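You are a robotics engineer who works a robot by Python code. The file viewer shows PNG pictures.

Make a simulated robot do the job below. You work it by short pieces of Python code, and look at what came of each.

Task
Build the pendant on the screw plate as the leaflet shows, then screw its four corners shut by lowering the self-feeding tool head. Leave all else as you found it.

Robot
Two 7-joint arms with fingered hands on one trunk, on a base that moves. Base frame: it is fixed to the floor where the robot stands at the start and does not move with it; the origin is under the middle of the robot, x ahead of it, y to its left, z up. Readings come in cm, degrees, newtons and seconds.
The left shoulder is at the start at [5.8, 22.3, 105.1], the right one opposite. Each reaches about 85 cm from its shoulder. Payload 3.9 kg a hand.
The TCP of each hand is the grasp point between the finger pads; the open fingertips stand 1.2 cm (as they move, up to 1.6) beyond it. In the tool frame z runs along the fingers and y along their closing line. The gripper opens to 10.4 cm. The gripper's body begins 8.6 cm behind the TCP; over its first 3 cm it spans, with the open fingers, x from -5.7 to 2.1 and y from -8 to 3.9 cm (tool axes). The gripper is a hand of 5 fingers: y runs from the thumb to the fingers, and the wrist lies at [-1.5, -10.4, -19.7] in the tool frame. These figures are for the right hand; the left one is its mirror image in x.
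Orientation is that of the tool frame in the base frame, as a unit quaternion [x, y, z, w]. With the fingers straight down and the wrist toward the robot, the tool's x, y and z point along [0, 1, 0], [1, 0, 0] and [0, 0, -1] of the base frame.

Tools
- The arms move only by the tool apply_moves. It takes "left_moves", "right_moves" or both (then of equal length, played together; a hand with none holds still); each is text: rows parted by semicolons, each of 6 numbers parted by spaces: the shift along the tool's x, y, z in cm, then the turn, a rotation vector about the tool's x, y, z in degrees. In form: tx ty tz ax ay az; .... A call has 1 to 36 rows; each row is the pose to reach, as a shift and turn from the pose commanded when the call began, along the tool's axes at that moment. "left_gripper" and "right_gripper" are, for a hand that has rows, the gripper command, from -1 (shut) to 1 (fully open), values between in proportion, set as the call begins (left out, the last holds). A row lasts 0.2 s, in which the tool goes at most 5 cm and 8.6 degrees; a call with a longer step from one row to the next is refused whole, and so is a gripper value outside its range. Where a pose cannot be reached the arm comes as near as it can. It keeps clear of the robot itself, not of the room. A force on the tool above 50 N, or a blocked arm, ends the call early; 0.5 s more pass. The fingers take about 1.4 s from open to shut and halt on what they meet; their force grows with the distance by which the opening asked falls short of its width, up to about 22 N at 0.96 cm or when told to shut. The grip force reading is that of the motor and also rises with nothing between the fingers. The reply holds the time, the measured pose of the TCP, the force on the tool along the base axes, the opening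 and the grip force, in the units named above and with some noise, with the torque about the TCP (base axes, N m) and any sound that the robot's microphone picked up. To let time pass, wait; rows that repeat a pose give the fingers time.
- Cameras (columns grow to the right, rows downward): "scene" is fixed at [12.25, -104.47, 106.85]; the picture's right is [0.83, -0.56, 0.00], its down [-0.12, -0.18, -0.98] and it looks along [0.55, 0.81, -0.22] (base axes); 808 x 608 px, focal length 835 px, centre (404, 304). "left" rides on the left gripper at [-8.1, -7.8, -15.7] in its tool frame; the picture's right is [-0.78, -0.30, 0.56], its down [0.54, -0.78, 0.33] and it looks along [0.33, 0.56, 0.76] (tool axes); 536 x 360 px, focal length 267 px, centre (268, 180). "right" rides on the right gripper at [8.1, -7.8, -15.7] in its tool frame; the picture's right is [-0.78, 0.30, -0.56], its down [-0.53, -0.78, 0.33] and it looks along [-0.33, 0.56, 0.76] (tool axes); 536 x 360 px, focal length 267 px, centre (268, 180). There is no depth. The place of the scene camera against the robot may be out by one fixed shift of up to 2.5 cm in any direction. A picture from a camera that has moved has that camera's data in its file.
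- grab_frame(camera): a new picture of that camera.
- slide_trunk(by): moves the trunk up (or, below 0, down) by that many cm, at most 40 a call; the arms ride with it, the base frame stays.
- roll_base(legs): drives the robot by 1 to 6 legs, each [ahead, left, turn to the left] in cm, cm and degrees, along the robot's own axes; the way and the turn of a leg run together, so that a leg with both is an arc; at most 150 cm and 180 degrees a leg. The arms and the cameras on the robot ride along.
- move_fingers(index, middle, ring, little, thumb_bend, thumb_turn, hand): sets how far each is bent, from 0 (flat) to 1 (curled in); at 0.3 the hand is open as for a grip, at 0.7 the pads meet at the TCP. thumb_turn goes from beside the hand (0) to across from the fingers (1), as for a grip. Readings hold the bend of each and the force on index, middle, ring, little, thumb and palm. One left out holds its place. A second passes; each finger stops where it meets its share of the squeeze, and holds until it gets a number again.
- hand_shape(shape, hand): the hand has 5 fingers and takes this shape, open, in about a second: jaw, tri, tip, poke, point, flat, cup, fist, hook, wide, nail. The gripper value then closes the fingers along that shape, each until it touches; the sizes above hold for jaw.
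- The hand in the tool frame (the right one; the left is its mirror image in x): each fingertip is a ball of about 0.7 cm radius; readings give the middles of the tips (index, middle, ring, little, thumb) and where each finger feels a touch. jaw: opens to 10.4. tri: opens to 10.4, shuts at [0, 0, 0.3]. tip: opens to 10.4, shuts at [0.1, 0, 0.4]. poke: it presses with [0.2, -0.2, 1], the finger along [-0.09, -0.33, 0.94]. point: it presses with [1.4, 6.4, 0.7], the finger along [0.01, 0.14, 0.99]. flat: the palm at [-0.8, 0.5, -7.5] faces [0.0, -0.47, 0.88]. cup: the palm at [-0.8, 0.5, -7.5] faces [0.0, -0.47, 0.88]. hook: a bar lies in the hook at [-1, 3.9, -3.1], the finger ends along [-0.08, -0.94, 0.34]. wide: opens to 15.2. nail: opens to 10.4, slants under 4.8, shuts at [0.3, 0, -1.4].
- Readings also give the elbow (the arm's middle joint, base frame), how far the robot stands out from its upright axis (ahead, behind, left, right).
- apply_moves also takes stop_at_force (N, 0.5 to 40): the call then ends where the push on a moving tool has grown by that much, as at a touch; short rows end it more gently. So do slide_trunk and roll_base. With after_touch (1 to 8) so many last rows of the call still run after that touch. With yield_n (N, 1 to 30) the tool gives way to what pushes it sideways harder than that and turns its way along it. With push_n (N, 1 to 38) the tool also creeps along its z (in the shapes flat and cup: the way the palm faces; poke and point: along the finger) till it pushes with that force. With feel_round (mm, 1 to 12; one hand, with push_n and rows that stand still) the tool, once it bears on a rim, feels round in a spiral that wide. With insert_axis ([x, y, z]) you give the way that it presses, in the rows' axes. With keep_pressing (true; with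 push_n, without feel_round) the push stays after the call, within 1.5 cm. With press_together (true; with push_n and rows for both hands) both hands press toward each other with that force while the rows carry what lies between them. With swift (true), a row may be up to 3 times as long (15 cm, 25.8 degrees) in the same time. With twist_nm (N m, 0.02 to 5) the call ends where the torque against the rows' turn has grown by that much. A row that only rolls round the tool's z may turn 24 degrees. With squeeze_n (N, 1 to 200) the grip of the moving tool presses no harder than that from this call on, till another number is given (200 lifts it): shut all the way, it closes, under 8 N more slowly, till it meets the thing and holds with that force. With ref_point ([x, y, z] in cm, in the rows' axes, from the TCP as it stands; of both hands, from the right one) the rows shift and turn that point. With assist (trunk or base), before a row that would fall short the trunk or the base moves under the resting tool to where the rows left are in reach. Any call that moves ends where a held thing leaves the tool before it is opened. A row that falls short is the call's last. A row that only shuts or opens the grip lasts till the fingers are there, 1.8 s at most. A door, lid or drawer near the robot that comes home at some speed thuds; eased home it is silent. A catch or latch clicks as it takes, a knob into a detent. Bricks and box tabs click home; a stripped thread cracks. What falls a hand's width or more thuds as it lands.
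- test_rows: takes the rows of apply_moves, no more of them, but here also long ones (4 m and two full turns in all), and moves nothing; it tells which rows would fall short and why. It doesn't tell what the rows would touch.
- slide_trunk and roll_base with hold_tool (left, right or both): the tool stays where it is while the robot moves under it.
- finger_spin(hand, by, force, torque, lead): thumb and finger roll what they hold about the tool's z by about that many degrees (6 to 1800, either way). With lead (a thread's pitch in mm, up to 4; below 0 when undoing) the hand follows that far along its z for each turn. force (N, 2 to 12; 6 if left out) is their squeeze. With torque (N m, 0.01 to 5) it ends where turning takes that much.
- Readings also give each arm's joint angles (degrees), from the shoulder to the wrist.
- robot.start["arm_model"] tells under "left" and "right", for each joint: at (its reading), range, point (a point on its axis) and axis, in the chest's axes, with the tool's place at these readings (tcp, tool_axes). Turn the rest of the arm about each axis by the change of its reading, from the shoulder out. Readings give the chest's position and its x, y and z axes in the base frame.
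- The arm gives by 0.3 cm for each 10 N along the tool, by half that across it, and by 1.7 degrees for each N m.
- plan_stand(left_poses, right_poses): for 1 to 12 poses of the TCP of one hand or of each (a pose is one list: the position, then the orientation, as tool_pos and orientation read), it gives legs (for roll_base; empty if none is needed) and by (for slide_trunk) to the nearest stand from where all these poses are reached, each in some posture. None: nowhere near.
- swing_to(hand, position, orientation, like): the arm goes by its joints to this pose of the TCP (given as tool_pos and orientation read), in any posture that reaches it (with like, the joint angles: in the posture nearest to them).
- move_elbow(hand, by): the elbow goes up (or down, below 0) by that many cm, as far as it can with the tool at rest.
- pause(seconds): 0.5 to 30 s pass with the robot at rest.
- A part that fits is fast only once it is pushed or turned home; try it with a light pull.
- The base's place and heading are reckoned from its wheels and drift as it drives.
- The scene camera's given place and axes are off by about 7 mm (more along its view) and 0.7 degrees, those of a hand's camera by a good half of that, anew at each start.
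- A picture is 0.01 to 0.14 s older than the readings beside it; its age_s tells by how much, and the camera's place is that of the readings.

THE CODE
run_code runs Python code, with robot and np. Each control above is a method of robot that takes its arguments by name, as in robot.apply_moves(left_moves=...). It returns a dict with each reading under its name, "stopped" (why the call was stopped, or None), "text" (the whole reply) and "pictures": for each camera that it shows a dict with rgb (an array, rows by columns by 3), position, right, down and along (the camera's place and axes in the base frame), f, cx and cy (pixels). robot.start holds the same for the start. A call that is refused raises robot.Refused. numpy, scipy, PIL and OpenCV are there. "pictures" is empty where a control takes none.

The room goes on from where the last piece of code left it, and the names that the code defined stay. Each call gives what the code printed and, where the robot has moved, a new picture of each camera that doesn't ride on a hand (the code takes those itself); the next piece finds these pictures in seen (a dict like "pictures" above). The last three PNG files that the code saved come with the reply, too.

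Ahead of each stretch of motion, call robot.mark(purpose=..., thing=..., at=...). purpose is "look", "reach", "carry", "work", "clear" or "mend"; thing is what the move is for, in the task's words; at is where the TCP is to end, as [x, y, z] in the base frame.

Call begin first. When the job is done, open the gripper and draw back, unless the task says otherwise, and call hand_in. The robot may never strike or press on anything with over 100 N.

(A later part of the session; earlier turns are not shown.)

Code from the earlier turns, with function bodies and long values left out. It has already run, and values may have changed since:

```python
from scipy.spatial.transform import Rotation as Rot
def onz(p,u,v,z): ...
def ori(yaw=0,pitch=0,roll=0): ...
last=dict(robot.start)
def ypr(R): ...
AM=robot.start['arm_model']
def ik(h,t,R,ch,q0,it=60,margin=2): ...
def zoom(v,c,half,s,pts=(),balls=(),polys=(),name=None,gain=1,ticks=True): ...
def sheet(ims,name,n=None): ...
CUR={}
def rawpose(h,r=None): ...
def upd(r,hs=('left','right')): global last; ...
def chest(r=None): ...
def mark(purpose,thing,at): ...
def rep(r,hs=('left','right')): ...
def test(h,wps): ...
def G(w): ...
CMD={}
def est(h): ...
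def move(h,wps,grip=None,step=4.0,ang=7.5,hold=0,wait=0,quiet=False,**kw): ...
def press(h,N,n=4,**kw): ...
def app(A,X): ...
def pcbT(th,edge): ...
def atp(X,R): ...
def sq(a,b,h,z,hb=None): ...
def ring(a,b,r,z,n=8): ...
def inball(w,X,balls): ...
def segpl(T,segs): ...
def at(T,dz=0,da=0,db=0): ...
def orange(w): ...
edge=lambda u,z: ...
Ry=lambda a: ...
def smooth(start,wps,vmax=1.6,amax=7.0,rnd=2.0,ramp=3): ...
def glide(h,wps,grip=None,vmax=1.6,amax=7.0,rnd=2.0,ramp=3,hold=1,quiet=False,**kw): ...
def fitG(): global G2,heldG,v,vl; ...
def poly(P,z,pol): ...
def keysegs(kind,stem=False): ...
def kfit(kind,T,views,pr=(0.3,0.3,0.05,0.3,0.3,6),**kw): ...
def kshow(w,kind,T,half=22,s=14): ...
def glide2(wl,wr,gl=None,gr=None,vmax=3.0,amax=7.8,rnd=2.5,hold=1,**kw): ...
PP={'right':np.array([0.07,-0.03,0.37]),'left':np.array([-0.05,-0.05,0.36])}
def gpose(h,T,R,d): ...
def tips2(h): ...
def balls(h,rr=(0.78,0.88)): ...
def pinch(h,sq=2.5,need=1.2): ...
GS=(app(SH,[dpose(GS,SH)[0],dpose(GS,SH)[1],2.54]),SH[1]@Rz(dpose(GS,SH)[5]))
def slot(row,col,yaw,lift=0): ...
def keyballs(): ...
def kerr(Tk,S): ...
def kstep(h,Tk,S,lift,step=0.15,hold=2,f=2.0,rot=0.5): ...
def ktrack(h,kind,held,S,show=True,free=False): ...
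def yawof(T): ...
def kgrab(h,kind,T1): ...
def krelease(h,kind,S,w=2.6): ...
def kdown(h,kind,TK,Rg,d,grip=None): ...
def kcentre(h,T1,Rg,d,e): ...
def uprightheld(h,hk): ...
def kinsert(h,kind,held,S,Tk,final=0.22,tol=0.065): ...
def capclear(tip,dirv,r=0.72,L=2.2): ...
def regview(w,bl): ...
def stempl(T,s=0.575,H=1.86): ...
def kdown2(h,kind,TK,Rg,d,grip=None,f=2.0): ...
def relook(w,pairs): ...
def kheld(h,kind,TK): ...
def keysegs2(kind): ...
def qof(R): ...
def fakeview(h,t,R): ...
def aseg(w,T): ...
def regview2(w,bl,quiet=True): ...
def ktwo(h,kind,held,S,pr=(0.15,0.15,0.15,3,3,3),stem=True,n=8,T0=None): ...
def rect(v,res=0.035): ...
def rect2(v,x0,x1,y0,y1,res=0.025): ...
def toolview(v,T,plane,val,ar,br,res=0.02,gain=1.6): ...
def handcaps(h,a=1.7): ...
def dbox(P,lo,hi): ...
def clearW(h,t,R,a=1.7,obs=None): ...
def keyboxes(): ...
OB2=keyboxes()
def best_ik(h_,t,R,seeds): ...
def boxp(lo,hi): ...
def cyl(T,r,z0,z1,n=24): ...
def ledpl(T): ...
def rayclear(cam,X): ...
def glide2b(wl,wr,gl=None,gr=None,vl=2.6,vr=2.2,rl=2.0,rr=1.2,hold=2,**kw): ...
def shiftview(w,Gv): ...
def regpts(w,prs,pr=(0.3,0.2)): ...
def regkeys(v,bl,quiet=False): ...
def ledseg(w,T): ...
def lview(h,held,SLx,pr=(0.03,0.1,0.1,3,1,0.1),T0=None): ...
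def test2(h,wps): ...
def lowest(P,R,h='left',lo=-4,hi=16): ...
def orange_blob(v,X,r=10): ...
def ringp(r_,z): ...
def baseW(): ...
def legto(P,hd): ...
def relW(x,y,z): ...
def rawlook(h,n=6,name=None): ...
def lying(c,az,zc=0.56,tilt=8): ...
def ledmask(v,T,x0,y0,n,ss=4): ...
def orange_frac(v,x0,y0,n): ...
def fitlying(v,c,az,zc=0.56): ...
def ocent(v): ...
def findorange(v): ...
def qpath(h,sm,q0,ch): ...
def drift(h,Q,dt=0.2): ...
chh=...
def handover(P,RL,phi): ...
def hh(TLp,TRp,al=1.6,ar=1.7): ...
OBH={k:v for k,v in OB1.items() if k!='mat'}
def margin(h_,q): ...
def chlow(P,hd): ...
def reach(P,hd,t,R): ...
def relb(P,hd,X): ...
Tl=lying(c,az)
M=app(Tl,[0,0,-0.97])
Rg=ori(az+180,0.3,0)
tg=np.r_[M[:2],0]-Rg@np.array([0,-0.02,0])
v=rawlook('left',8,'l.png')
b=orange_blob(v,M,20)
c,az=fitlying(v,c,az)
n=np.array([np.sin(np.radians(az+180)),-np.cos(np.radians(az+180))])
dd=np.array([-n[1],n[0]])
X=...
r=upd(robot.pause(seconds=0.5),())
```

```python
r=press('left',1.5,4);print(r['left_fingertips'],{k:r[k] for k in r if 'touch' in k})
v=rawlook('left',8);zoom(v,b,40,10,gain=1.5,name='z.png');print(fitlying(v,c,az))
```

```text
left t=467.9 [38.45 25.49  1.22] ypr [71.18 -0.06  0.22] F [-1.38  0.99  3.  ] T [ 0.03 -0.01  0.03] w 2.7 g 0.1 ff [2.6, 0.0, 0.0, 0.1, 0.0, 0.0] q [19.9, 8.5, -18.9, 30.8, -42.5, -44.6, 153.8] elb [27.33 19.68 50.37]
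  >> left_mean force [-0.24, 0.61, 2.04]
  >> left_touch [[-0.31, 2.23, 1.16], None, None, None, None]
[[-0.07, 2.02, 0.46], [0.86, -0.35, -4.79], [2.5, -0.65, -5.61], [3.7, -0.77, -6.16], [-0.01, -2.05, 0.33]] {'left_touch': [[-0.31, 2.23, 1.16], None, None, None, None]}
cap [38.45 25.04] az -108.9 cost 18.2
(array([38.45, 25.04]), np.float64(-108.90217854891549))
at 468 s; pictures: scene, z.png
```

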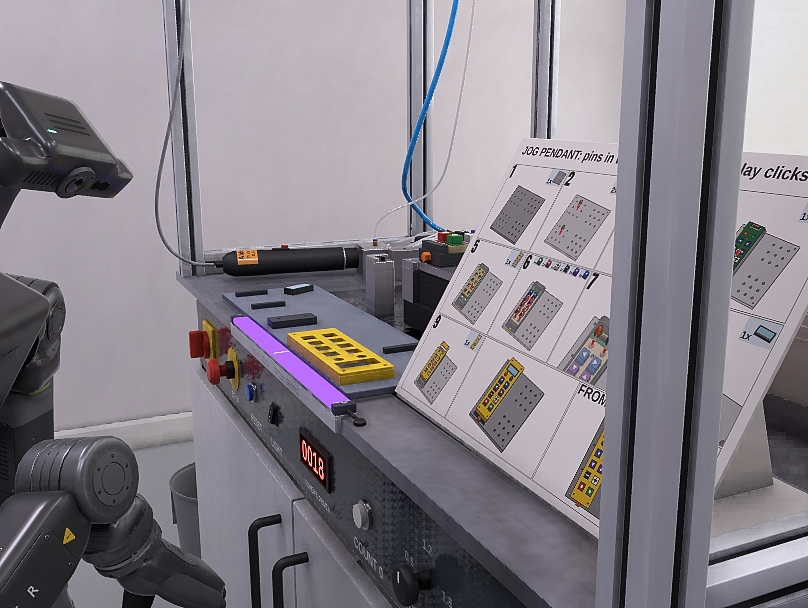

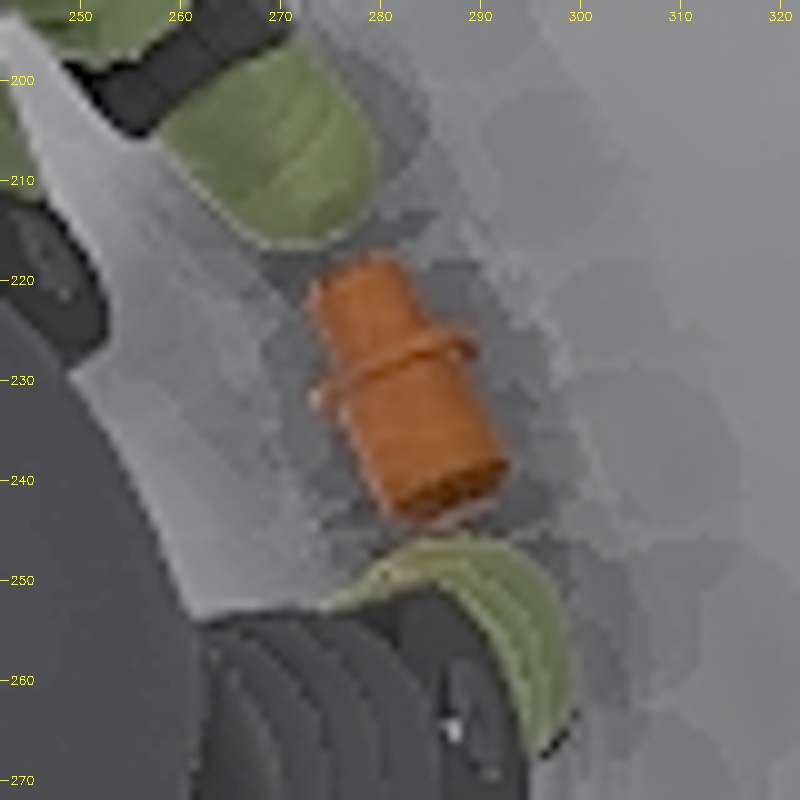

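```python
st=est('left');y,p_,ro=ypr(st[1]);print(st[0],y,p_,ro)
r=move('left',[(st[0]+[0,0,-0.03],ori(y,p_+2.2,ro))],hold=3);print(r['left_fingertips'],r.get('left_touch'))
v=rawlook('left',8);zoom(v,b,40,10,gain=1.5,name='z.png');print(fitlying(v,c,az))
```

```text
[38.49 25.44  1.23] 71.34322773395003 0.2254822821993158 0.2899832161784252
left t=468.8 [38.5  25.35  1.41] ypr [71.18  1.89 -0.  ] F [-1.52 -1.26  9.4 ] T [-0.23  0.05 -0.04] w 2.56 g 0.0 ff [0.0, 0.1, 0.0, 0.0, 9.8, 0.0] q [21.2, 7.6, -19.7, 28.2, -44.8, -45.8, 156.5] elb [27.63 18.98 50.29]
  >> left_mean force [-1.22, -0.44, 8.04]
  >> left_touch [None, None, None, None, [-0.3, -2.41, 1.25]]
[[-0.07, 2.02, 0.46], [0.9, -0.4, -4.71], [2.5, -0.65, -5.61], [3.7, -0.77, -6.16], [0.04, -2.1, 0.31]] [None, None, None, None, [-0.3, -2.41, 1.25]]
cap [38.54 25.24] az -109.1 cost 16.4
(array([38.54, 25.24]), np.float64(-109.05565435600468))
at 469 s; pictures: scene, z.png
```

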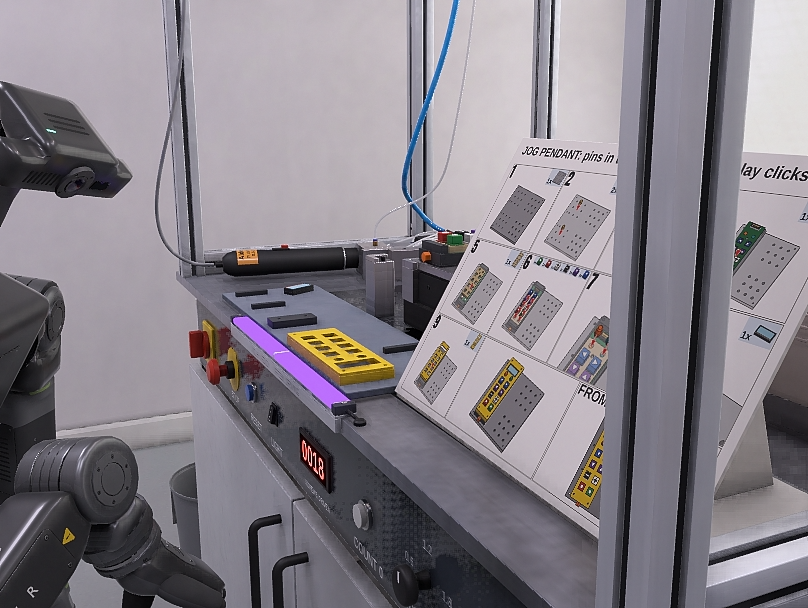

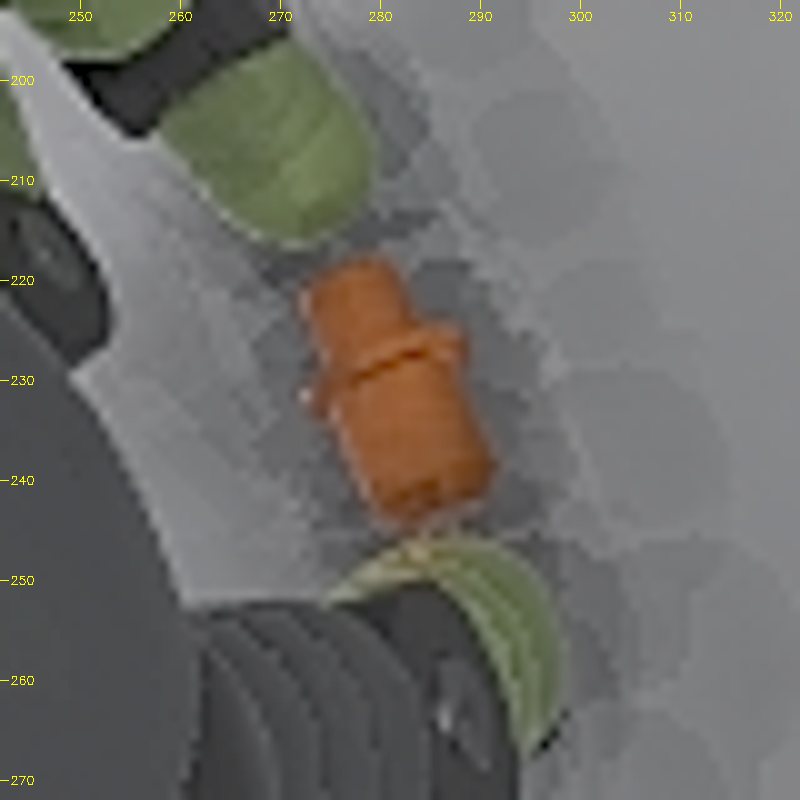

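```python
st=est('left');y,p_,ro=ypr(st[1]);print(st[0],y,p_,ro)
r=move('left',[(st[0]+[0,0,0.15],ori(y,p_-1.6,ro))],hold=3);print(r['left_fingertips'],r.get('left_touch'))
v=rawlook('left',8);zoom(v,b,40,10,gain=1.5,name='z.png');c,az=fitlying(v,c,az)
for nm,uv,z in (('idx',(271.3,208.2),0.78),('th',(288.6,257.0),0.92)):
    X=onz(v,*uv,z);print(nm,X,'lat',(X[:2]-c)@n,'ax',(X[:2]-c)@dd)
```

```text
[38.65 25.5   1.32] 71.2217159680993 2.010093699963715 0.010087195864880103
left t=469.8 [38.54 25.38  1.43] ypr [71.07  0.89  0.22] F [-0.38  0.45 -0.5 ] T [-0.05  0.01  0.  ] w 2.48 g 0.0 ff [0.0, 0.1, 0.0, 0.1, 0.3, 0.0] q [20.2, 8.2, -19.1, 30.5, -43.3, -45.4, 154.4] elb [27.16 19.68 50.25]
  >> left_mean force [-0.02, 0.3, 0.95]
[[-0.07, 2.02, 0.46], [0.9, -0.4, -4.71], [2.5, -0.65, -5.61], [3.7, -0.77, -6.16], [-0.13, -2.12, 0.44]] None
cap [38.53 25.03] az -109.3 cost 15.1
idx [39.28 27.42  0.78] lat -0.04723603972191645 ax 2.5128536660159075
th [37.99 23.44  0.92] lat -0.003586592127624688 ax -1.6784217129209886
at 470 s; pictures: scene, z.png
```

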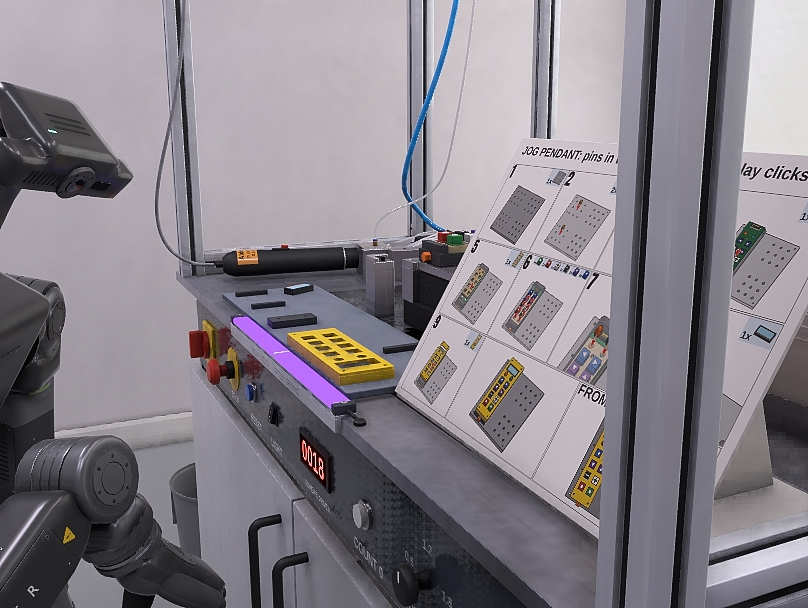

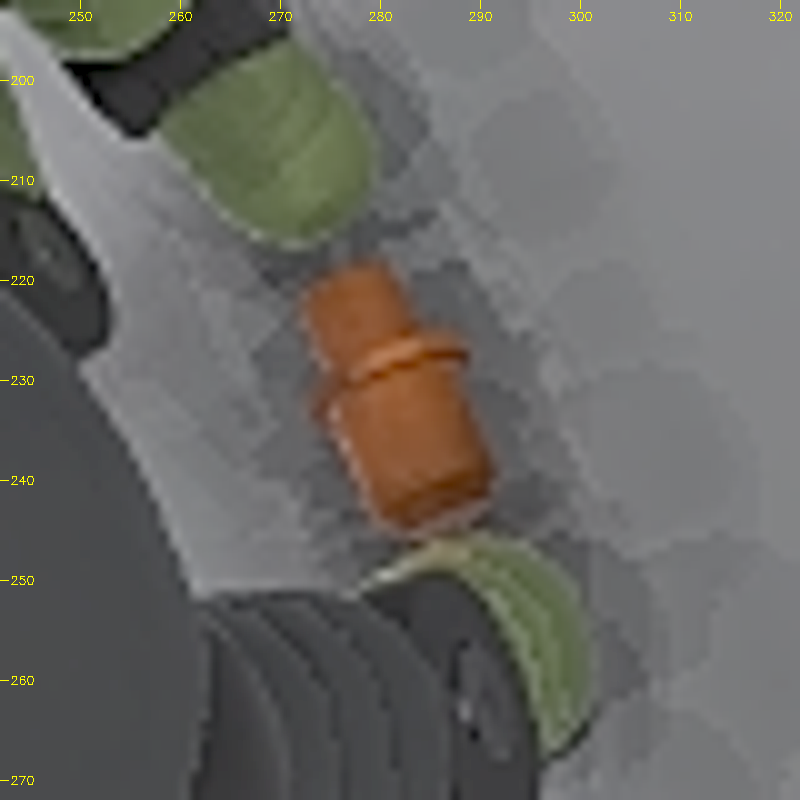

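```python
r=pinch('left',2.5);print(r.get('left_touch'))
v=rawlook('left',8);zoom(v,b,40,10,gain=1.5,name='z.png');
```

```text
left t=470.9 [38.52 25.41  1.43] ypr [71.18  0.89  0.22] F [-0.01  0.71 -0.2 ] T [ 0.   -0.03 -0.02] w 1.53 g 3.1 ff [2.7, 0.0, 0.1, 0.0, 2.7, 0.0] q [20.2, 8.2, -19.1, 30.4, -43.3, -45.4, 154.4] elb [27.16 19.68 50.25]
  >> left_mean force [-0.02, -0.19, 0.53]
  >> left_touch [[-0.03, 0.97, 0.33], None, None, None, [-0.05, -0.9, 0.4]]
[[-0.07, 1.58, 0.4], [0.78, -0.33, -5.03], [2.52, -0.77, -5.87], [3.6, -0.84, -6.55], [-0.01, -1.46, 0.32]]
[[-0.03, 0.97, 0.33], None, None, None, [-0.05, -0.9, 0.4]]
at 471 s; pictures: scene, z.png
```

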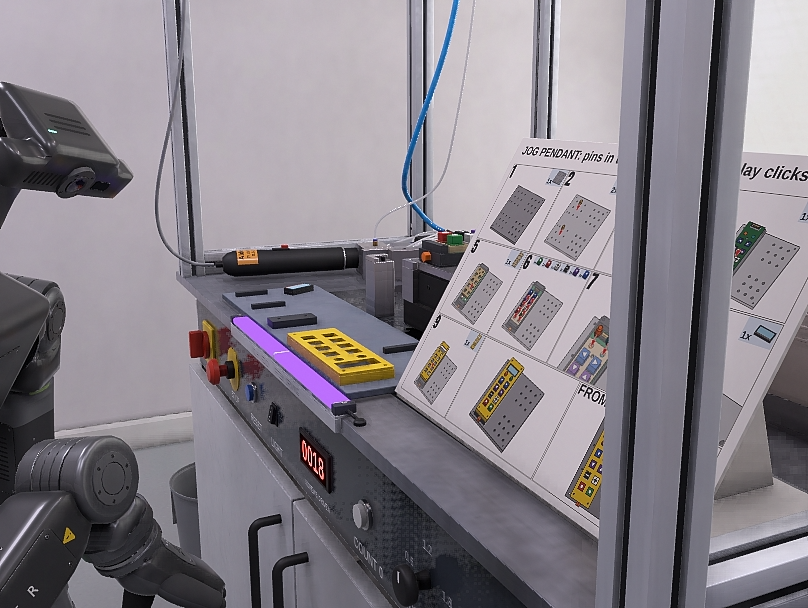

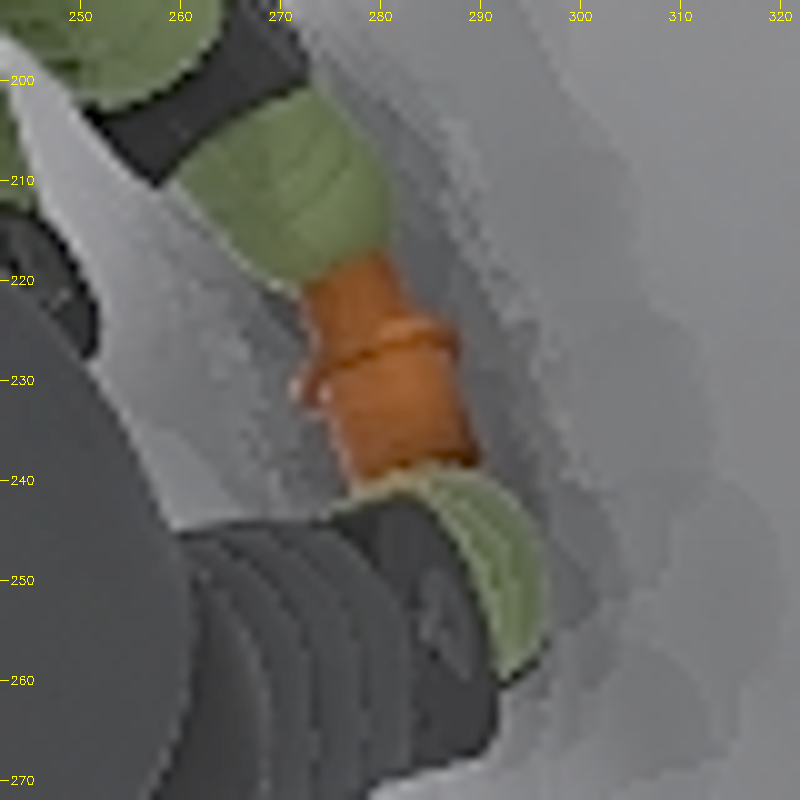

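```python
def ocent(v,box=(266,212,300,248)):
    c=v['rgb'][box[1]:box[3],box[0]:box[2]].astype(float);g=np.clip((c[...,0]-c[...,1])/(c.sum(2)+30)/0.15,0,1);g[g<0.3]=0
    yy,xx=np.mgrid[:g.shape[0],:g.shape[1]];return np.round([box[0]+(g*xx).sum()/max(g.sum(),1e-6)+.5,box[1]+(g*yy).sum()/max(g.sum(),1e-6)+.5,g.sum()],2)
print(ocent(v));ims=[zoom(v,(283,230),24,12,gain=1.5)]
mark('carry','orange LED',(38.5,25.4,20))
st=est('left');r=move('left',[(st[0]+[0,0,2.0],st[1])],step=0.4,hold=1);print(r.get('left_touch'))
v=rawlook('left',8);print(ocent(v));ims.append(zoom(v,(283,230),24,12,gain=1.5))
r=upd(robot.pause(seconds=3),());print(r.get('left_touch'),r['left_fingertips'])
v=rawlook('left',8);print(ocent(v));ims.append(zoom(v,(283,230),24,12,gain=1.5));sheet(ims,'z.png')
```

```text
[280.34 229.41 305.57]
left t=472.2 [38.49 25.48  3.14] ypr [71.18  1.    0.25] F [-1.02  0.04 -0.1 ] T [ 0.01 -0.03 -0.03] w 1.52 g 1.8 ff [2.6, 0.0, 0.1, 0.0, 2.7, 0.0] q [14.0, 10.1, -17.2, 43.8, -39.5, -50.4, 147.6] elb [24.66 21.85 51.23]
  >> left_touch [[0.08, 0.96, 0.41], None, None, None, [0.05, -0.88, 0.43]]
[[0.08, 0.96, 0.41], None, None, None, [0.05, -0.88, 0.43]]
[280.53 229.27 295.79]
[[-0.03, 1.01, 0.51], None, None, None, [-0.03, -0.93, 0.36]] [[-0.07, 1.58, 0.4], [0.78, -0.35, -5.14], [2.52, -0.77, -5.87], [3.72, -0.75, -6.43], [-0.01, -1.46, 0.32]]
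[280.53 229.32 295.78]
at 475 s; pictures: scene, z.png
```

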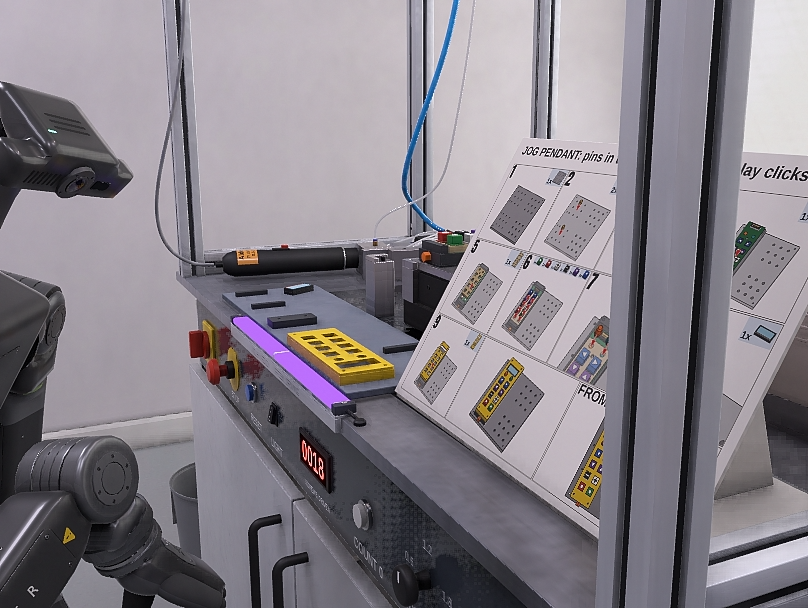

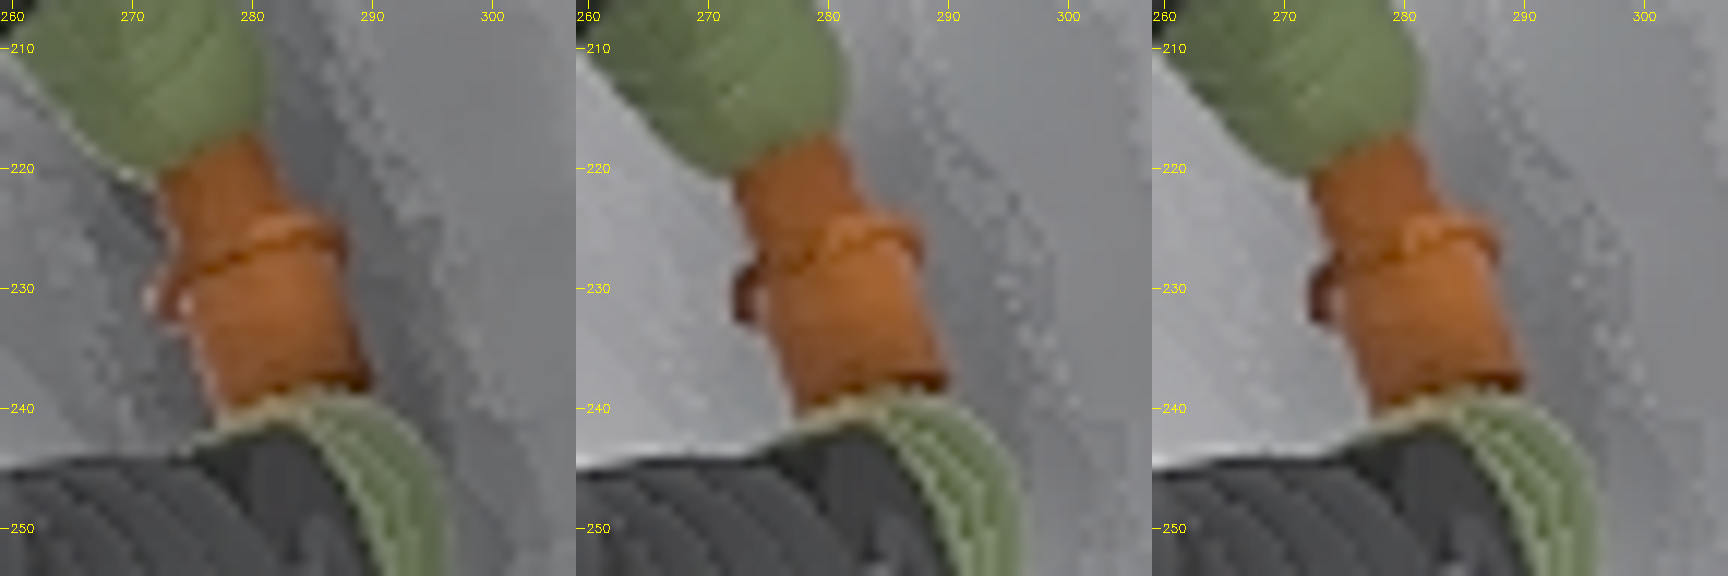

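```python
st=est('left');r=glide('left',[((38.6,25.4,20),st[1])],vmax=1.1,ramp=4,hold=1);print(r.get('left_touch'))
v=rawlook('left',6);print(ocent(v))
if abs(ocent(v)[0]-280.5)<0.6:
    mark('carry','orange LED',(38.6,25.4,49))
    r=upd(robot.slide_trunk(by=28.8,stop_at_force=30));CMD.clear();rep(r);print(chest())
    v=rawlook('left',6);print(ocent(v))
zoom(v,(283,230),24,12,gain=1.5,name='z.png');
```

```text
left t=479.7 [38.64 25.6  19.82] ypr [71.18  0.86  0.33] F [-1.26  0.3   0.5 ] T [-0.01 -0.   -0.01] w 1.52 g 2.9 ff [2.8, 0.0, 0.0, 0.1, 2.7, 0.0] q [-11.6, 18.9, -11.0, 100.8, -28.1, -76.0, 128.2] elb [15.71 31.67 58.34]
  >> left_touch [[-0.01, 1.11, 0.37], None, None, None, [0.02, -0.83, 0.37]]
[[-0.01, 1.11, 0.37], None, None, None, [0.02, -0.83, 0.37]]
[280.46 229.24 280.89]
left t=498.2 [38.53 25.49 48.7 ] ypr [71.18  0.89  0.22] F [-0.59  0.51  0.7 ] T [ 0.01  0.02 -0.04] w 1.56 g 2.8 ff [2.7, 0.0, 0.0, 0.1, 2.7, 0.0] q [-14.7, -5.8, 14.5, 77.6, -45.0, -61.7, 103.7] elb [ 8.9  20.64 85.47]
right t=498.2 [ 37.89 -31.77  86.82] ypr [ 13.33 -10.44   3.31] F [ 0.75 -0.89  0.5 ] T [-0.01 -0.03  0.01] w 1.76 g 0.1 ff [0.1, 0.1, 0.0, 0.1, 0.0, 0.0] q [46.2, 43.7, -48.1, 113.2, 58.4, -80.5, 15.7] elb [  5.57 -47.95  99.96]
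  >> left_touch [[0.08, 1.08, 0.46], None, None, None, [0.08, -0.92, 0.41]]
(array([  4.09,   1.25, 117.24]), array([[ 0.9 ,  0.43,  0.04],
       [-0.43,  0.9 , -0.02],
       [-0.04,  0.  ,  1.  ]]))
[280.51 228.97 288.21]
at 498 s; pictures: scene, z.png
```

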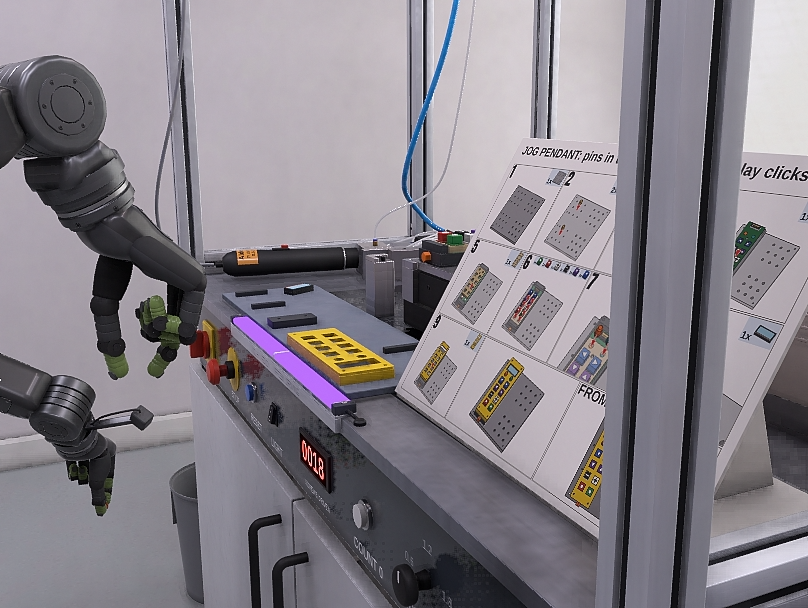

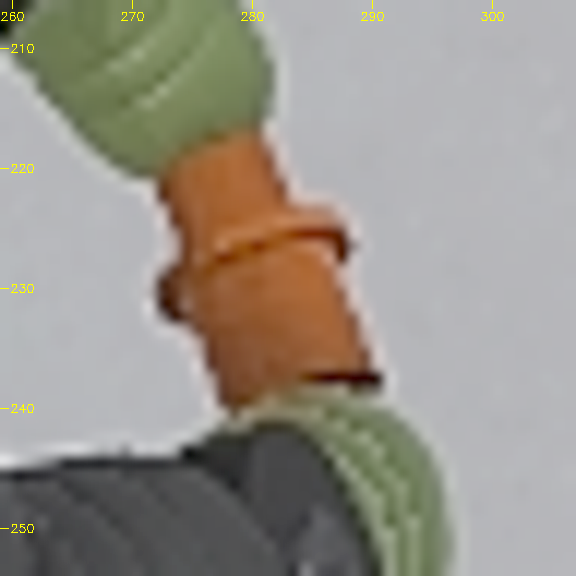

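```python
print(OBH);print(OB2.keys());print(chh)
def handover2(P,RL,phi,side):
    """P: middle of left pinch line. side=+1: right camera side away from the left hand; -1: toward it. phi: tilt of right z away from the left hand"""
    a=-RL[:,1];c=-RL[:,2];tl=P-RL@PP['left'];ph=np.radians(phi)
    zR=-(np.cos(ph)*a-np.sin(ph)*c);xR=side*(-np.sin(ph)*a-np.cos(ph)*c);RR=np.stack([xR,np.cross(zR,xR),zR],1)
    tr=P+0.5*a-0.25*c-RR@PP['right'];return (tl,RL),(tr,RR)
for side in (1,-1):
    for phi in (-10,0,10,20,35):
        A_,B_=handover2(np.zeros(3),ori(0),phi,side);print(side,phi,hh(A_,B_,1.55,1.1),hh(A_,B_,1.55,1.6),hh(A_,B_,2.1,1.1))
```

```text
{'post': ([73.9, -30, 80], [77, -26.9, 88.2]), 'lip': ([73.9, -30.1, 80], [74.5, -26.9, 89]), 'stand': ([76.1, -23.9, 80], [96.7, -4.3, 89.4]), 'bar': ([66.7, -27.95, 80], [71.4, -27.15, 81.85]), 'cover': ([58, -28.3, 80], [64.2, -10.7, 82.5]), 'mat': ([55, -60, 60], [120, 60, 81.3]), 'post2': ([73.9, -0.5, 80], [76.9, 2.6, 89.1]), 'holder': ([58.3, -3.2, 80], [64.5, -0.8, 82.2]), 'disp': ([66.5, 14.5, 80], [71, 18.5, 82.2]), 'pend': ([77, -13, 89], [95.5, -6.5, 92.9]), 'tool': ([57, 28, 80], [100, 42, 88.5])}
dict_keys(['k0', 'k1', 'k2', 'k3', 'k4', 'k5', 'k6', 'k7', 'guide', 'end', 'plate'])
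(array([ 24.32,  -8.05, 117.41]), array([[ 1.  , -0.  ,  0.04],
       [ 0.  ,  1.  ,  0.  ],
       [-0.04, -0.  ,  1.  ]]))
1 -10 (-0.74, 1, 4) (-0.74, 1, 4) (-1.03, 1, 3)
1 0 (-0.24, 1, 1) (-0.04, 1, 3) (-0.37, 1, 3)
1 10 (-0.22, 1, 1) (0.21, 1, 1) (0.03, 1, 1)
1 20 (-0.2, 1, 1) (0.22, 1, 1) (0.08, 1, 1)
1 35 (-0.16, 1, 1) (0.23, 1, 1) (0.17, 1, 1)
-1 -10 (-0.25, 1, 1) (0.19, 1, 1) (-0.03, 1, 1)
-1 0 (-0.24, 1, 1) (0.19, 1, 1) (-0.01, 1, 1)
-1 10 (-0.22, 1, 1) (0.21, 1, 1) (0.03, 1, 1)
-1 20 (-0.2, 1, 1) (0.22, 1, 1) (0.08, 1, 1)
-1 35 (-0.16, 1, 1) (0.23, 1, 1) (0.17, 1, 1)
at 498 s; pictures: none, as the robot has not moved
```

```python
SO=(app(GS,[3.98,1.3,1.23]),GS[1]);ST=(app(GS,[3.98,-1.3,1.23]),GS[1]);print(SO[0],ST[0]);print(OB2)
OB4=dict(OB2);
def cyld(P,T,r,z0,z1):
    Q=(P-T[0])@T[1];dr=np.hypot(Q[:,0],Q[:,1])-r;dz=np.maximum(Q[:,2]-z1,z0-Q[:,2]);return np.where((dr>0)&(dz>0),np.hypot(dr,dz),np.maximum(dr,dz))
def placeclear(h,R,depth,lift,a):
    t=SO[0]+[0,0,lift-depth]-R@PP[h];o=clearW(h,t,R,a,OB4);C,N=handcaps(h,a);P=C[:,:3]@R.T+t
    d=cyld(P,ST,0.49,-1.23,0)-C[:,3];o['teal']=(round(float(d.min()),2),int(N[d.argmin()]))
    k=min(o,key=lambda k:o[k][0]);return o[k][0],k,o[k][1],t
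ch=chh
SR=[[62,52,-54,128,60,-79,27],[90,27,-45,105,52,-100,53],[60,50,-30,90,90,-80,-30],[70,70,-20,90,100,-60,-60],[50,30,-50,80,30,-80,60]]
for lean in (-20,0,20,35,50):
    print('lean',lean)
    for yaw in (30,45,55,65,75,90,105,120):
        R=ori(yaw,0,-lean);c1=placeclear('right',R,0.65,0.4,1.15);c2=placeclear('right',R,0.65,0.4,1.4);q,e=best_ik('right',c1[3],R,SR)
        print('  ',yaw,c1[:3],c2[:3],'ik %.2f'%e,np.round(q),'cam z %.1f'%(c1[3]+R@[8.1,-7.8,-15.7])[2])
```

```text
[90.34 -8.44 92.8 ] [ 90.33 -11.04  92.8 ]
{'k0': ([np.float64(82.30795138591266), np.float64(-9.134501708774085), 91], [np.float64(83.74795138591266), np.float64(-7.694501708774085), np.float64(92.77611440902753)]), 'k1': ([np.float64(87.30800723033087), np.float64(-11.753573322326195), 91], [np.float64(88.74800723033087), np.float64(-10.313573322326194), np.float64(92.77844588600416)]), 'k2': ([np.float64(87.31791440820602), np.float64(-9.153592201159714), 91], [np.float64(88.75791440820602), np.float64(-7.713592201159714), np.float64(92.7785778118807)]), 'k3': ([np.float64(82.29804420803751), np.float64(-11.734482829940566), 91], [np.float64(83.73804420803751), np.float64(-10.294482829940565), np.float64(92.775982483151)]), 'k4': ([np.float64(84.79802575608808), np.float64(-11.74400902374577), 91], [np.float64(86.23802575608808), np.float64(-10.304009023745769), np.float64(92.77721172609169)]), 'k5': ([np.float64(79.79796991166988), np.float64(-9.12493741019366), 91], [np.float64(81.23796991166988), np.float64(-7.684937410193659), np.float64(92.77488024911507)]), 'k6': ([np.float64(79.78806273379472), np.float64(-11.72491853136014), 91], [np.float64(81.22806273379472), np.float64(-10.28491853136014), np.float64(92.77474832323853)]), 'k7': ([np.float64(84.80793293396324), np.float64(-9.144027902579289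), 91], [np.float64(86.24793293396324), np.float64(-7.704027902579289), np.float64(92.77734365196824)]), 'guide': ([79, -12.4, 89], [91.3, -7.1, 91.57]), 'end': ([93.6, -12.8, 89], [95, -6.8, 91.8]), 'plate': ([76, -24, 80], [97, -4, 89.3])}
lean -20
   30 (-0.37, 'k2', 1) (-0.52, 'k2', 1) ik 0.00 [ 69.   9. -48.  52.  66. -65.   4.] cam z 110.4
   45 (-0.07, 'k2', 1) (-0.18, 'k2', 1) ik 0.00 [ 77.   5. -53.  33.  84. -68. -22.] cam z 110.4
   55 (0.08, 'teal', 1) (0.01, 'teal', 1) ik 0.55 [ 86.  -7. -51.   4.  91. -73. -48.] cam z 110.4
   65 (-0.08, 'teal', 1) (-0.21, 'teal', 1) ik 2.65 [ 79.   1. -50.  24.  87. -78. -44.] cam z 110.4
   75 (-0.18, 'teal', 1) (-0.34, 'teal', 1) ik 4.41 [ 79.   1. -50.  24.  88. -83. -51.] cam z 110.4
   90 (-0.16, 'teal', 1) (-0.34, 'teal', 1) ik 6.85 [ 80.  -0. -51.  24.  88. -91. -62.] cam z 110.4
   105 (0.05, 'teal', 1) (-0.12, 'teal', 1) ik 8.97 [ 81.  -1. -56.  24.  91. -97. -73.] cam z 110.4
   120 (0.2, 'guide', 1) (0.2, 'guide', 1) ik 10.17 [  82.   -1.  -58.   26.   90. -101.  -84.] cam z 110.4
lean 0
   30 (-0.43, 'k2', 1) (-0.61, 'k2', 1) ik 0.00 [ 71.   9. -57.  62.  49. -67.  13.] cam z 108.6
   45 (-0.18, 'k2', 1) (-0.24, 'k2', 1) ik 0.00 [ 74.  10. -60.  56.  64. -64.  -7.] cam z 108.6
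   55 (0.04, 'k2', 1) (-0.03, 'k1', 1) ik 0.00 [ 73.   7. -52.  49.  66. -68. -24.] cam z 108.6
   65 (0.09, 'teal', 1) (-0.02, 'teal', 1) ik 0.00 [ 77.   5. -57.  41.  79. -68. -39.] cam z 108.6
   75 (-0.06, 'teal', 1) (-0.22, 'teal', 1) ik 0.00 [ 80.   1. -56.  28.  85. -72. -56.] cam z 108.6
   90 (-0.16, 'teal', 1) (-0.33, 'teal', 1) ik 1.55 [ 81.  -1. -53.  24.  86. -79. -72.] cam z 108.6
   105 (-0.06, 'teal', 1) (-0.21, 'teal', 1) ik 3.65 [ 81.  -1. -53.  24.  87. -87. -84.] cam z 108.6
   120 (0.2, 'guide', 1) (0.11, 'teal', 1) ik 5.59 [ 82.  -2. -55.  24.  88. -94. -96.] cam z 108.6
lean 20
   30 (-0.49, 'k2', 1) (-0.68, 'k2', 1) ik 0.00 [ 70.   5. -61.  66.  28. -74.  16.] cam z 104.9
   45 (-0.33, 'k2', 1) (-0.37, 'k2', 1) ik 0.00 [ 69.   9. -59.  68.  38. -68.  -1.] cam z 104.9
   55 (-0.13, 'k2', 1) (-0.1, 'k2', 1) ik 0.00 [ 71.  11. -61.  68.  48. -63. -12.] cam z 104.9
   65 (0.1, 'k2', 1) (-0.04, 'k1', 1) ik 0.00 [ 73.  13. -65.  66.  60. -59. -24.] cam z 104.9
   75 (0.04, 'teal', 1) (-0.13, 'teal', 1) ik 0.00 [ 74.  14. -65.  62.  70. -58. -40.] cam z 104.9
   90 (-0.16, 'teal', 1) (-0.34, 'teal', 1) ik 0.00 [ 75.  12. -63.  54.  84. -62. -65.] cam z 104.9
   105 (-0.18, 'teal', 1) (-0.34, 'teal', 1) ik 0.00 [ 77.   6. -56.  39.  89. -73. -89.] cam z 104.9
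   120 (0.0, 'teal', 1) (-0.1, 'teal', 1) ik 0.38 [  86.   -8.  -59.    4.  100.  -83. -120.] cam z 104.9
lean 35
   30 (-0.57, 'k2', 1) (-0.74, 'k2', 1) ik 0.00 [ 74.   3. -74.  67.  22. -77.  21.] cam z 101.1
   45 (-0.49, 'k2', 1) (-0.49, 'k2', 1) ik 0.00 [ 67.   7. -64.  74.  21. -70.   3.] cam z 101.1
   55 (-0.3, 'k2', 1) (-0.26, 'k2', 1) ik 0.00 [ 73.  13. -73.  76.  34. -61.  -0.] cam z 101.1
   65 (-0.07, 'k2', 1) (-0.18, 'k1', 1) ik 0.00 [ 66.  14. -62.  77.  37. -59. -20.] cam z 101.1
   75 (0.01, 'k1', 1) (-0.1, 'k1', 1) ik 0.00 [ 74.  19. -74.  76.  54. -48. -28.] cam z 101.1
   90 (-0.16, 'teal', 1) (-0.35, 'teal', 1) ik 0.00 [ 72.  20. -68.  71.  73. -48. -58.] cam z 101.1
   105 (-0.27, 'teal', 1) (-0.44, 'teal', 1) ik 0.00 [ 68.  15. -55.  62.  84. -59. -86.] cam z 101.1
   120 (-0.21, 'teal', 1) (-0.28, 'teal', 1) ik 0.00 [  74.   12.  -60.   47.  101.  -68. -110.] cam z 101.1
lean 50
   30 (-0.7, 'k2', 1) (-0.8, 'k2', 1) ik 0.00 [ 79.  -1. -90.  65.  18. -80.  27.] cam z 96.7
   45 (-0.64, 'k2', 1) (-0.65, 'k2', 1) ik 0.00 [ 73.   8. -81.  76.  13. -71.  14.] cam z 96.7
   55 (-0.48, 'k2', 1) (-0.41, 'k2', 1) ik 0.00 [ 61.   9. -63.  81.   8. -66.  -7.] cam z 96.7
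   65 (-0.27, 'k2', 1) (-0.29, 'k1', 1) ik 0.00 [ 59.  13. -61.  84.  16. -58. -17.] cam z 96.7
   75 (-0.24, 'k1', 1) (-0.33, 'k1', 1) ik 0.00 [ 59.  17. -60.  85.  27. -51. -30.] cam z 96.7
   90 (-0.16, 'teal', 1) (-0.35, 'teal', 1) ik 0.00 [ 83.  26. -94.  82.  55. -24. -31.] cam z 96.7
   105 (-0.41, 'teal', 1) (-0.54, 'teal', 1) ik 0.00 [ 57.  18. -48.  74.  73. -50. -91.] cam z 96.7
   120 (-0.43, 'teal', 1) (-0.51, 'teal', 1) ik 0.00 [  63.   17.  -49.   62.   95.  -59. -117.] cam z 96.7
at 498 s; pictures: none, as the robot has not moved
```

```python
def margin(h,q):
    lo,hi=np.array(AM[h]['range']).T;return np.minimum(q-lo,hi-q).min()
def ikm(h,t,R,seeds,c=None,m=8):
    best=None
    for q0 in seeds:
        q,e,P=ik(h,t,R,c or chh,np.array(q0,float),it=40,margin=m)
        if best is None or e<best[1]: best=(q,e,P)
        if e<0.03: break
    return best
SLs=[[46,53,-37,117,96,-84,-39],[70,30,-50,100,40,-90,40],[50,30,-50,100,0,-60,60],[40,20,-20,110,-40,-40,40],[70,60,-30,100,120,-50,-20]]
rng=np.random.default_rng(0);res=[]
import time;t0_=time.time()
for side,phi in ((1,18),(-1,0),(-1,10)):
    Rpl=ori(66,0,-side*phi)
    for k in range(420):
        y,p_,ro=rng.uniform(-120,60),rng.uniform(-30,70),rng.uniform(-70,70)
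        RL=ori(y,p_,ro);P=np.array([66,rng.uniform(-8,8),rng.uniform(86,93)])
        A_,B_=handover2(P,RL,phi,side)
        cl=min(min(v[0] for v in clearW(h,*T,1.6,OBH).values()) for h,T in (('left',A_),('right',B_)))
        if cl<2: continue
        qr,er,Pr=ikm('right',*B_,SR[:3])
        if er>0.1: continue
        ql,el,Pl=ikm('left',*A_,SLs[:4])
        if el>0.1: continue
        res.append((side,phi,np.round([y,p_,ro]),np.round(P,1),np.round(ypr(B_[1])),round(np.degrees(Rot.from_matrix(B_[1].T@Rpl).magnitude())),round(np.degrees(Rot.from_matrix(RL.T@ori(25)).magnitude())),np.round(ql),np.round(qr),cl,np.round(Pl[3]),np.round(Pr[3])))
print(len(res),time.time()-t0_)
for x in sorted(res,key=lambda x:x[5]+x[6])[:25]: print(*x)
```

```text
98 34.25473952293396
1 18 [ 19. -28.   9.] [66.  -4.9 91.4] [105.   8. -79.] 70 31 [  79.   18.  -80.   99.   70. -106.   91.] [ 34.  41. -76. 126. -36. -26.  -1.] 4.07 [ 59.  23. 110.] [ 42. -50.  95.]
1 18 [ 19. -18.  25.] [66.  -1.6 89.4] [100.  24. -89.] 74 32 [  90.   13.  -99.   99.   70. -106.   92.] [ 26.  29. -79. 111. -89. -36.  45.] 2.84 [ 60.  20. 115.] [ 40. -45.  90.]
1 18 [ 31. -29.  31.] [66.  -1.6 89.5] [105.  27. -76.] 66 41 [  91.   11. -100.   86.   84. -106.   89.] [ 15.  30. -58. 117. -56.  -9.  20.] 2.53 [ 61.  19. 116.] [ 35. -45.  89.]
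1 18 [ 27. -30.  50.] [66.  -7.5 91.1] [ 86.  42. -66.] 60 57 [  99.  -15. -119.   62.  100. -107.   69.] [  8.  33. -56. 123. -73. -24.  49.] 2.32 [ 59.   4. 120.] [ 32. -47.  89.]
1 18 [ 11. -22. -21.] [66.   0.3 89. ] [109. -19. -85.] 86 31 [ 44.  35. -47. 120.  49. -95.  81.] [  56.   29. -100.  122.  -25.  -45.  -21.] 2.56 [48. 32. 98.] [ 52. -44. 100.]
1 18 [-7. -7.  8.] [66.   4.3 91. ] [  82.    8. -100.] 83 34 [  56.   34.  -60.  126.   37. -107.   59.] [  59.    1. -120.   99.  -54.  -91.   19.] 2.56 [ 51.  31. 102.] [ 55. -29.  98.]
1 18 [  6. -30.  40.] [66.  -7.9 90.3] [ 73.  34. -71.] 61 56 [  92.   -6. -104.   78.   79. -107.   65.] [ 34.  30. -91. 122. -66. -68.  39.] 3.86 [ 61.   9. 117.] [ 44. -45.  92.]
1 18 [-13. -19.  13.] [66.   4.1 89.8] [ 73.  12. -88.] 71 46 [  64.   31.  -67.  116.   49. -107.   51.] [  59.   -4. -117.  100.  -42.  -99.   25.] 4.16 [ 54.  30. 104.] [ 55. -26.  98.]
1 18 [  2. -30.  37.] [66.   2.  92.6] [ 72.  31. -73.] 61 56 [  97.   14. -104.   98.   78. -105.   64.] [  52.    8. -105.  112.  -51.  -89.   36.] 4.89 [ 60.  20. 119.] [ 53. -33.  96.]
1 18 [ 44. -26.  45.] [66.  -1.4 91.8] [110.  40. -74.] 68 51 [ 101.   -0. -117.   73.  103. -107.   87.] [  9.  26. -47. 115. -40.   7.  15.] 3.68 [ 61.  13. 121.] [ 33. -43.  88.]
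1 18 [-19. -28. -21.] [66.  -7.9 88.2] [ 81. -19. -79.] 67 52 [ 54.  22. -55. 101.  61. -92.  55.] [  61.   23. -109.  127.  -22.  -85.   -5.] 2.8 [53. 25. 99.] [ 54. -41. 101.]
1 18 [ -9. -27.  31.] [66.  -7.7 91.3] [ 65.  27. -77.] 65 57 [  88.    2.  -95.   91.   68. -106.   61.] [  49.   20. -107.  119.  -57.  -94.   32.] 5.48 [ 61.  14. 115.] [ 51. -39.  95.]
1 18 [-12. -15. -19.] [66.   5.7 89.3] [ 83. -18. -92.] 80 42 [ 44.  46. -44. 120.  60. -83.  51.] [  68.   -3. -119.  107.  -24.  -89.    1.] 4.75 [ 45.  37. 100.] [ 57. -27. 103.]
1 18 [-23. -23. -21.] [66.   1.  92.8] [ 76. -20. -84.] 70 53 [ 55.  37. -49. 110.  71. -91.  47.] [  74.   -1. -113.  116.   -8. -100.    2.] 4.99 [ 51.  33. 102.] [ 59. -28. 106.]
1 18 [  3. -15. -25.] [66.  -7.2 93. ] [ 99. -25. -92.] 89 35 [ 49.  26. -50. 122.  43. -95.  82.] [  59.   39. -103.  133.  -30.  -54.  -23.] 5.74 [51. 27. 97.] [ 50. -49. 102.]
1 18 [-14. -18.  24.] [66.  -7.9 87.3] [ 68.  22. -88.] 73 52 [  75.    8.  -87.  100.   48. -106.   61.] [  46.   17. -111.  107.  -65.  -95.   32.] 2.91 [ 59.  17. 107.] [ 50. -38.  94.]
1 18 [-29. -21.  -7.] [66.  -3.3 89.7] [ 64.  -7. -86.] 69 57 [ 57.  25. -57. 108.  58. -97.  41.] [  59.    4. -112.  111.  -31. -105.    6.] 3.19 [ 54.  27. 101.] [ 55. -31.  99.]
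1 18 [-18. -27. -36.] [66.   7.6 86.6] [ 91. -32. -75.] 74 55 [ 41.  49. -43. 103.  82. -76.  40.] [  71.   -6. -112.  104.    3.  -83.   -9.] 3.35 [ 43.  38. 101.] [ 58. -25. 105.]
1 18 [ 15. -25. -32.] [66.  -2.1 91.9] [120. -29. -79.] 93 40 [ 43.  36. -44. 124.  52. -90.  94.] [ 65.  36. -97. 128.   4. -40. -45.] 5.29 [47. 33. 98.] [ 53. -48. 104.]
1 18 [-21. -27. -41.] [66.  -0.8 89.7] [ 91. -36. -74.] 75 59 [ 46.  39. -46. 105.  79. -78.  50.] [  73.    8. -108.  121.    5.  -88.  -16.] 2.07 [47. 34. 99.] [ 59. -33. 106.]
1 18 [-17. -29.  38.] [66.   7.7 90.1] [ 52.  33. -72.] 68 69 [  88.   26.  -99.  112.   59. -105.   47.] [  46.  -15. -104.   83.  -50. -104.   39.] 4.2 [ 58.  27. 115.] [ 49. -20.  95.]
1 18 [ -4. -13.  45.] [66.   2.9 92.6] [ 73.  44. -90.] 81 58 [ 104.    9. -115.  110.   67. -104.   77.] [  49.   -2. -111.   92.  -69. -101.   46.] 2.83 [ 60.  17. 123.] [ 51. -27.  94.]
1 18 [ -7. -18. -40.] [66.   6.6 86.8] [ 98. -38. -85.] 89 50 [ 30.  54. -38. 115.  73. -61.  52.] [  71.    0. -115.  109.   -7.  -76.  -19.] 2.64 [ 39.  40. 100.] [ 58. -29. 105.]
1 18 [ 10. -12.  54.] [66.   6.4 91.4] [ 84.  52. -89.] 81 59 [ 104.    4. -124.  103.   75. -107.   82.] [  39.    1. -101.   88.  -84.  -84.   60.] 3.56 [ 60.  15. 123.] [ 47. -29.  91.]
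1 18 [-23. -18.  31.] [66.   2.8 89.1] [ 56.  29. -88.] 77 63 [  77.   25.  -89.  118.   45. -105.   50.] [  45.   -9. -108.   83.  -59. -106.   32.] 2.9 [ 58.  27. 109.] [ 49. -23.  93.]
at 498 s; pictures: none, as the robot has not moved
```

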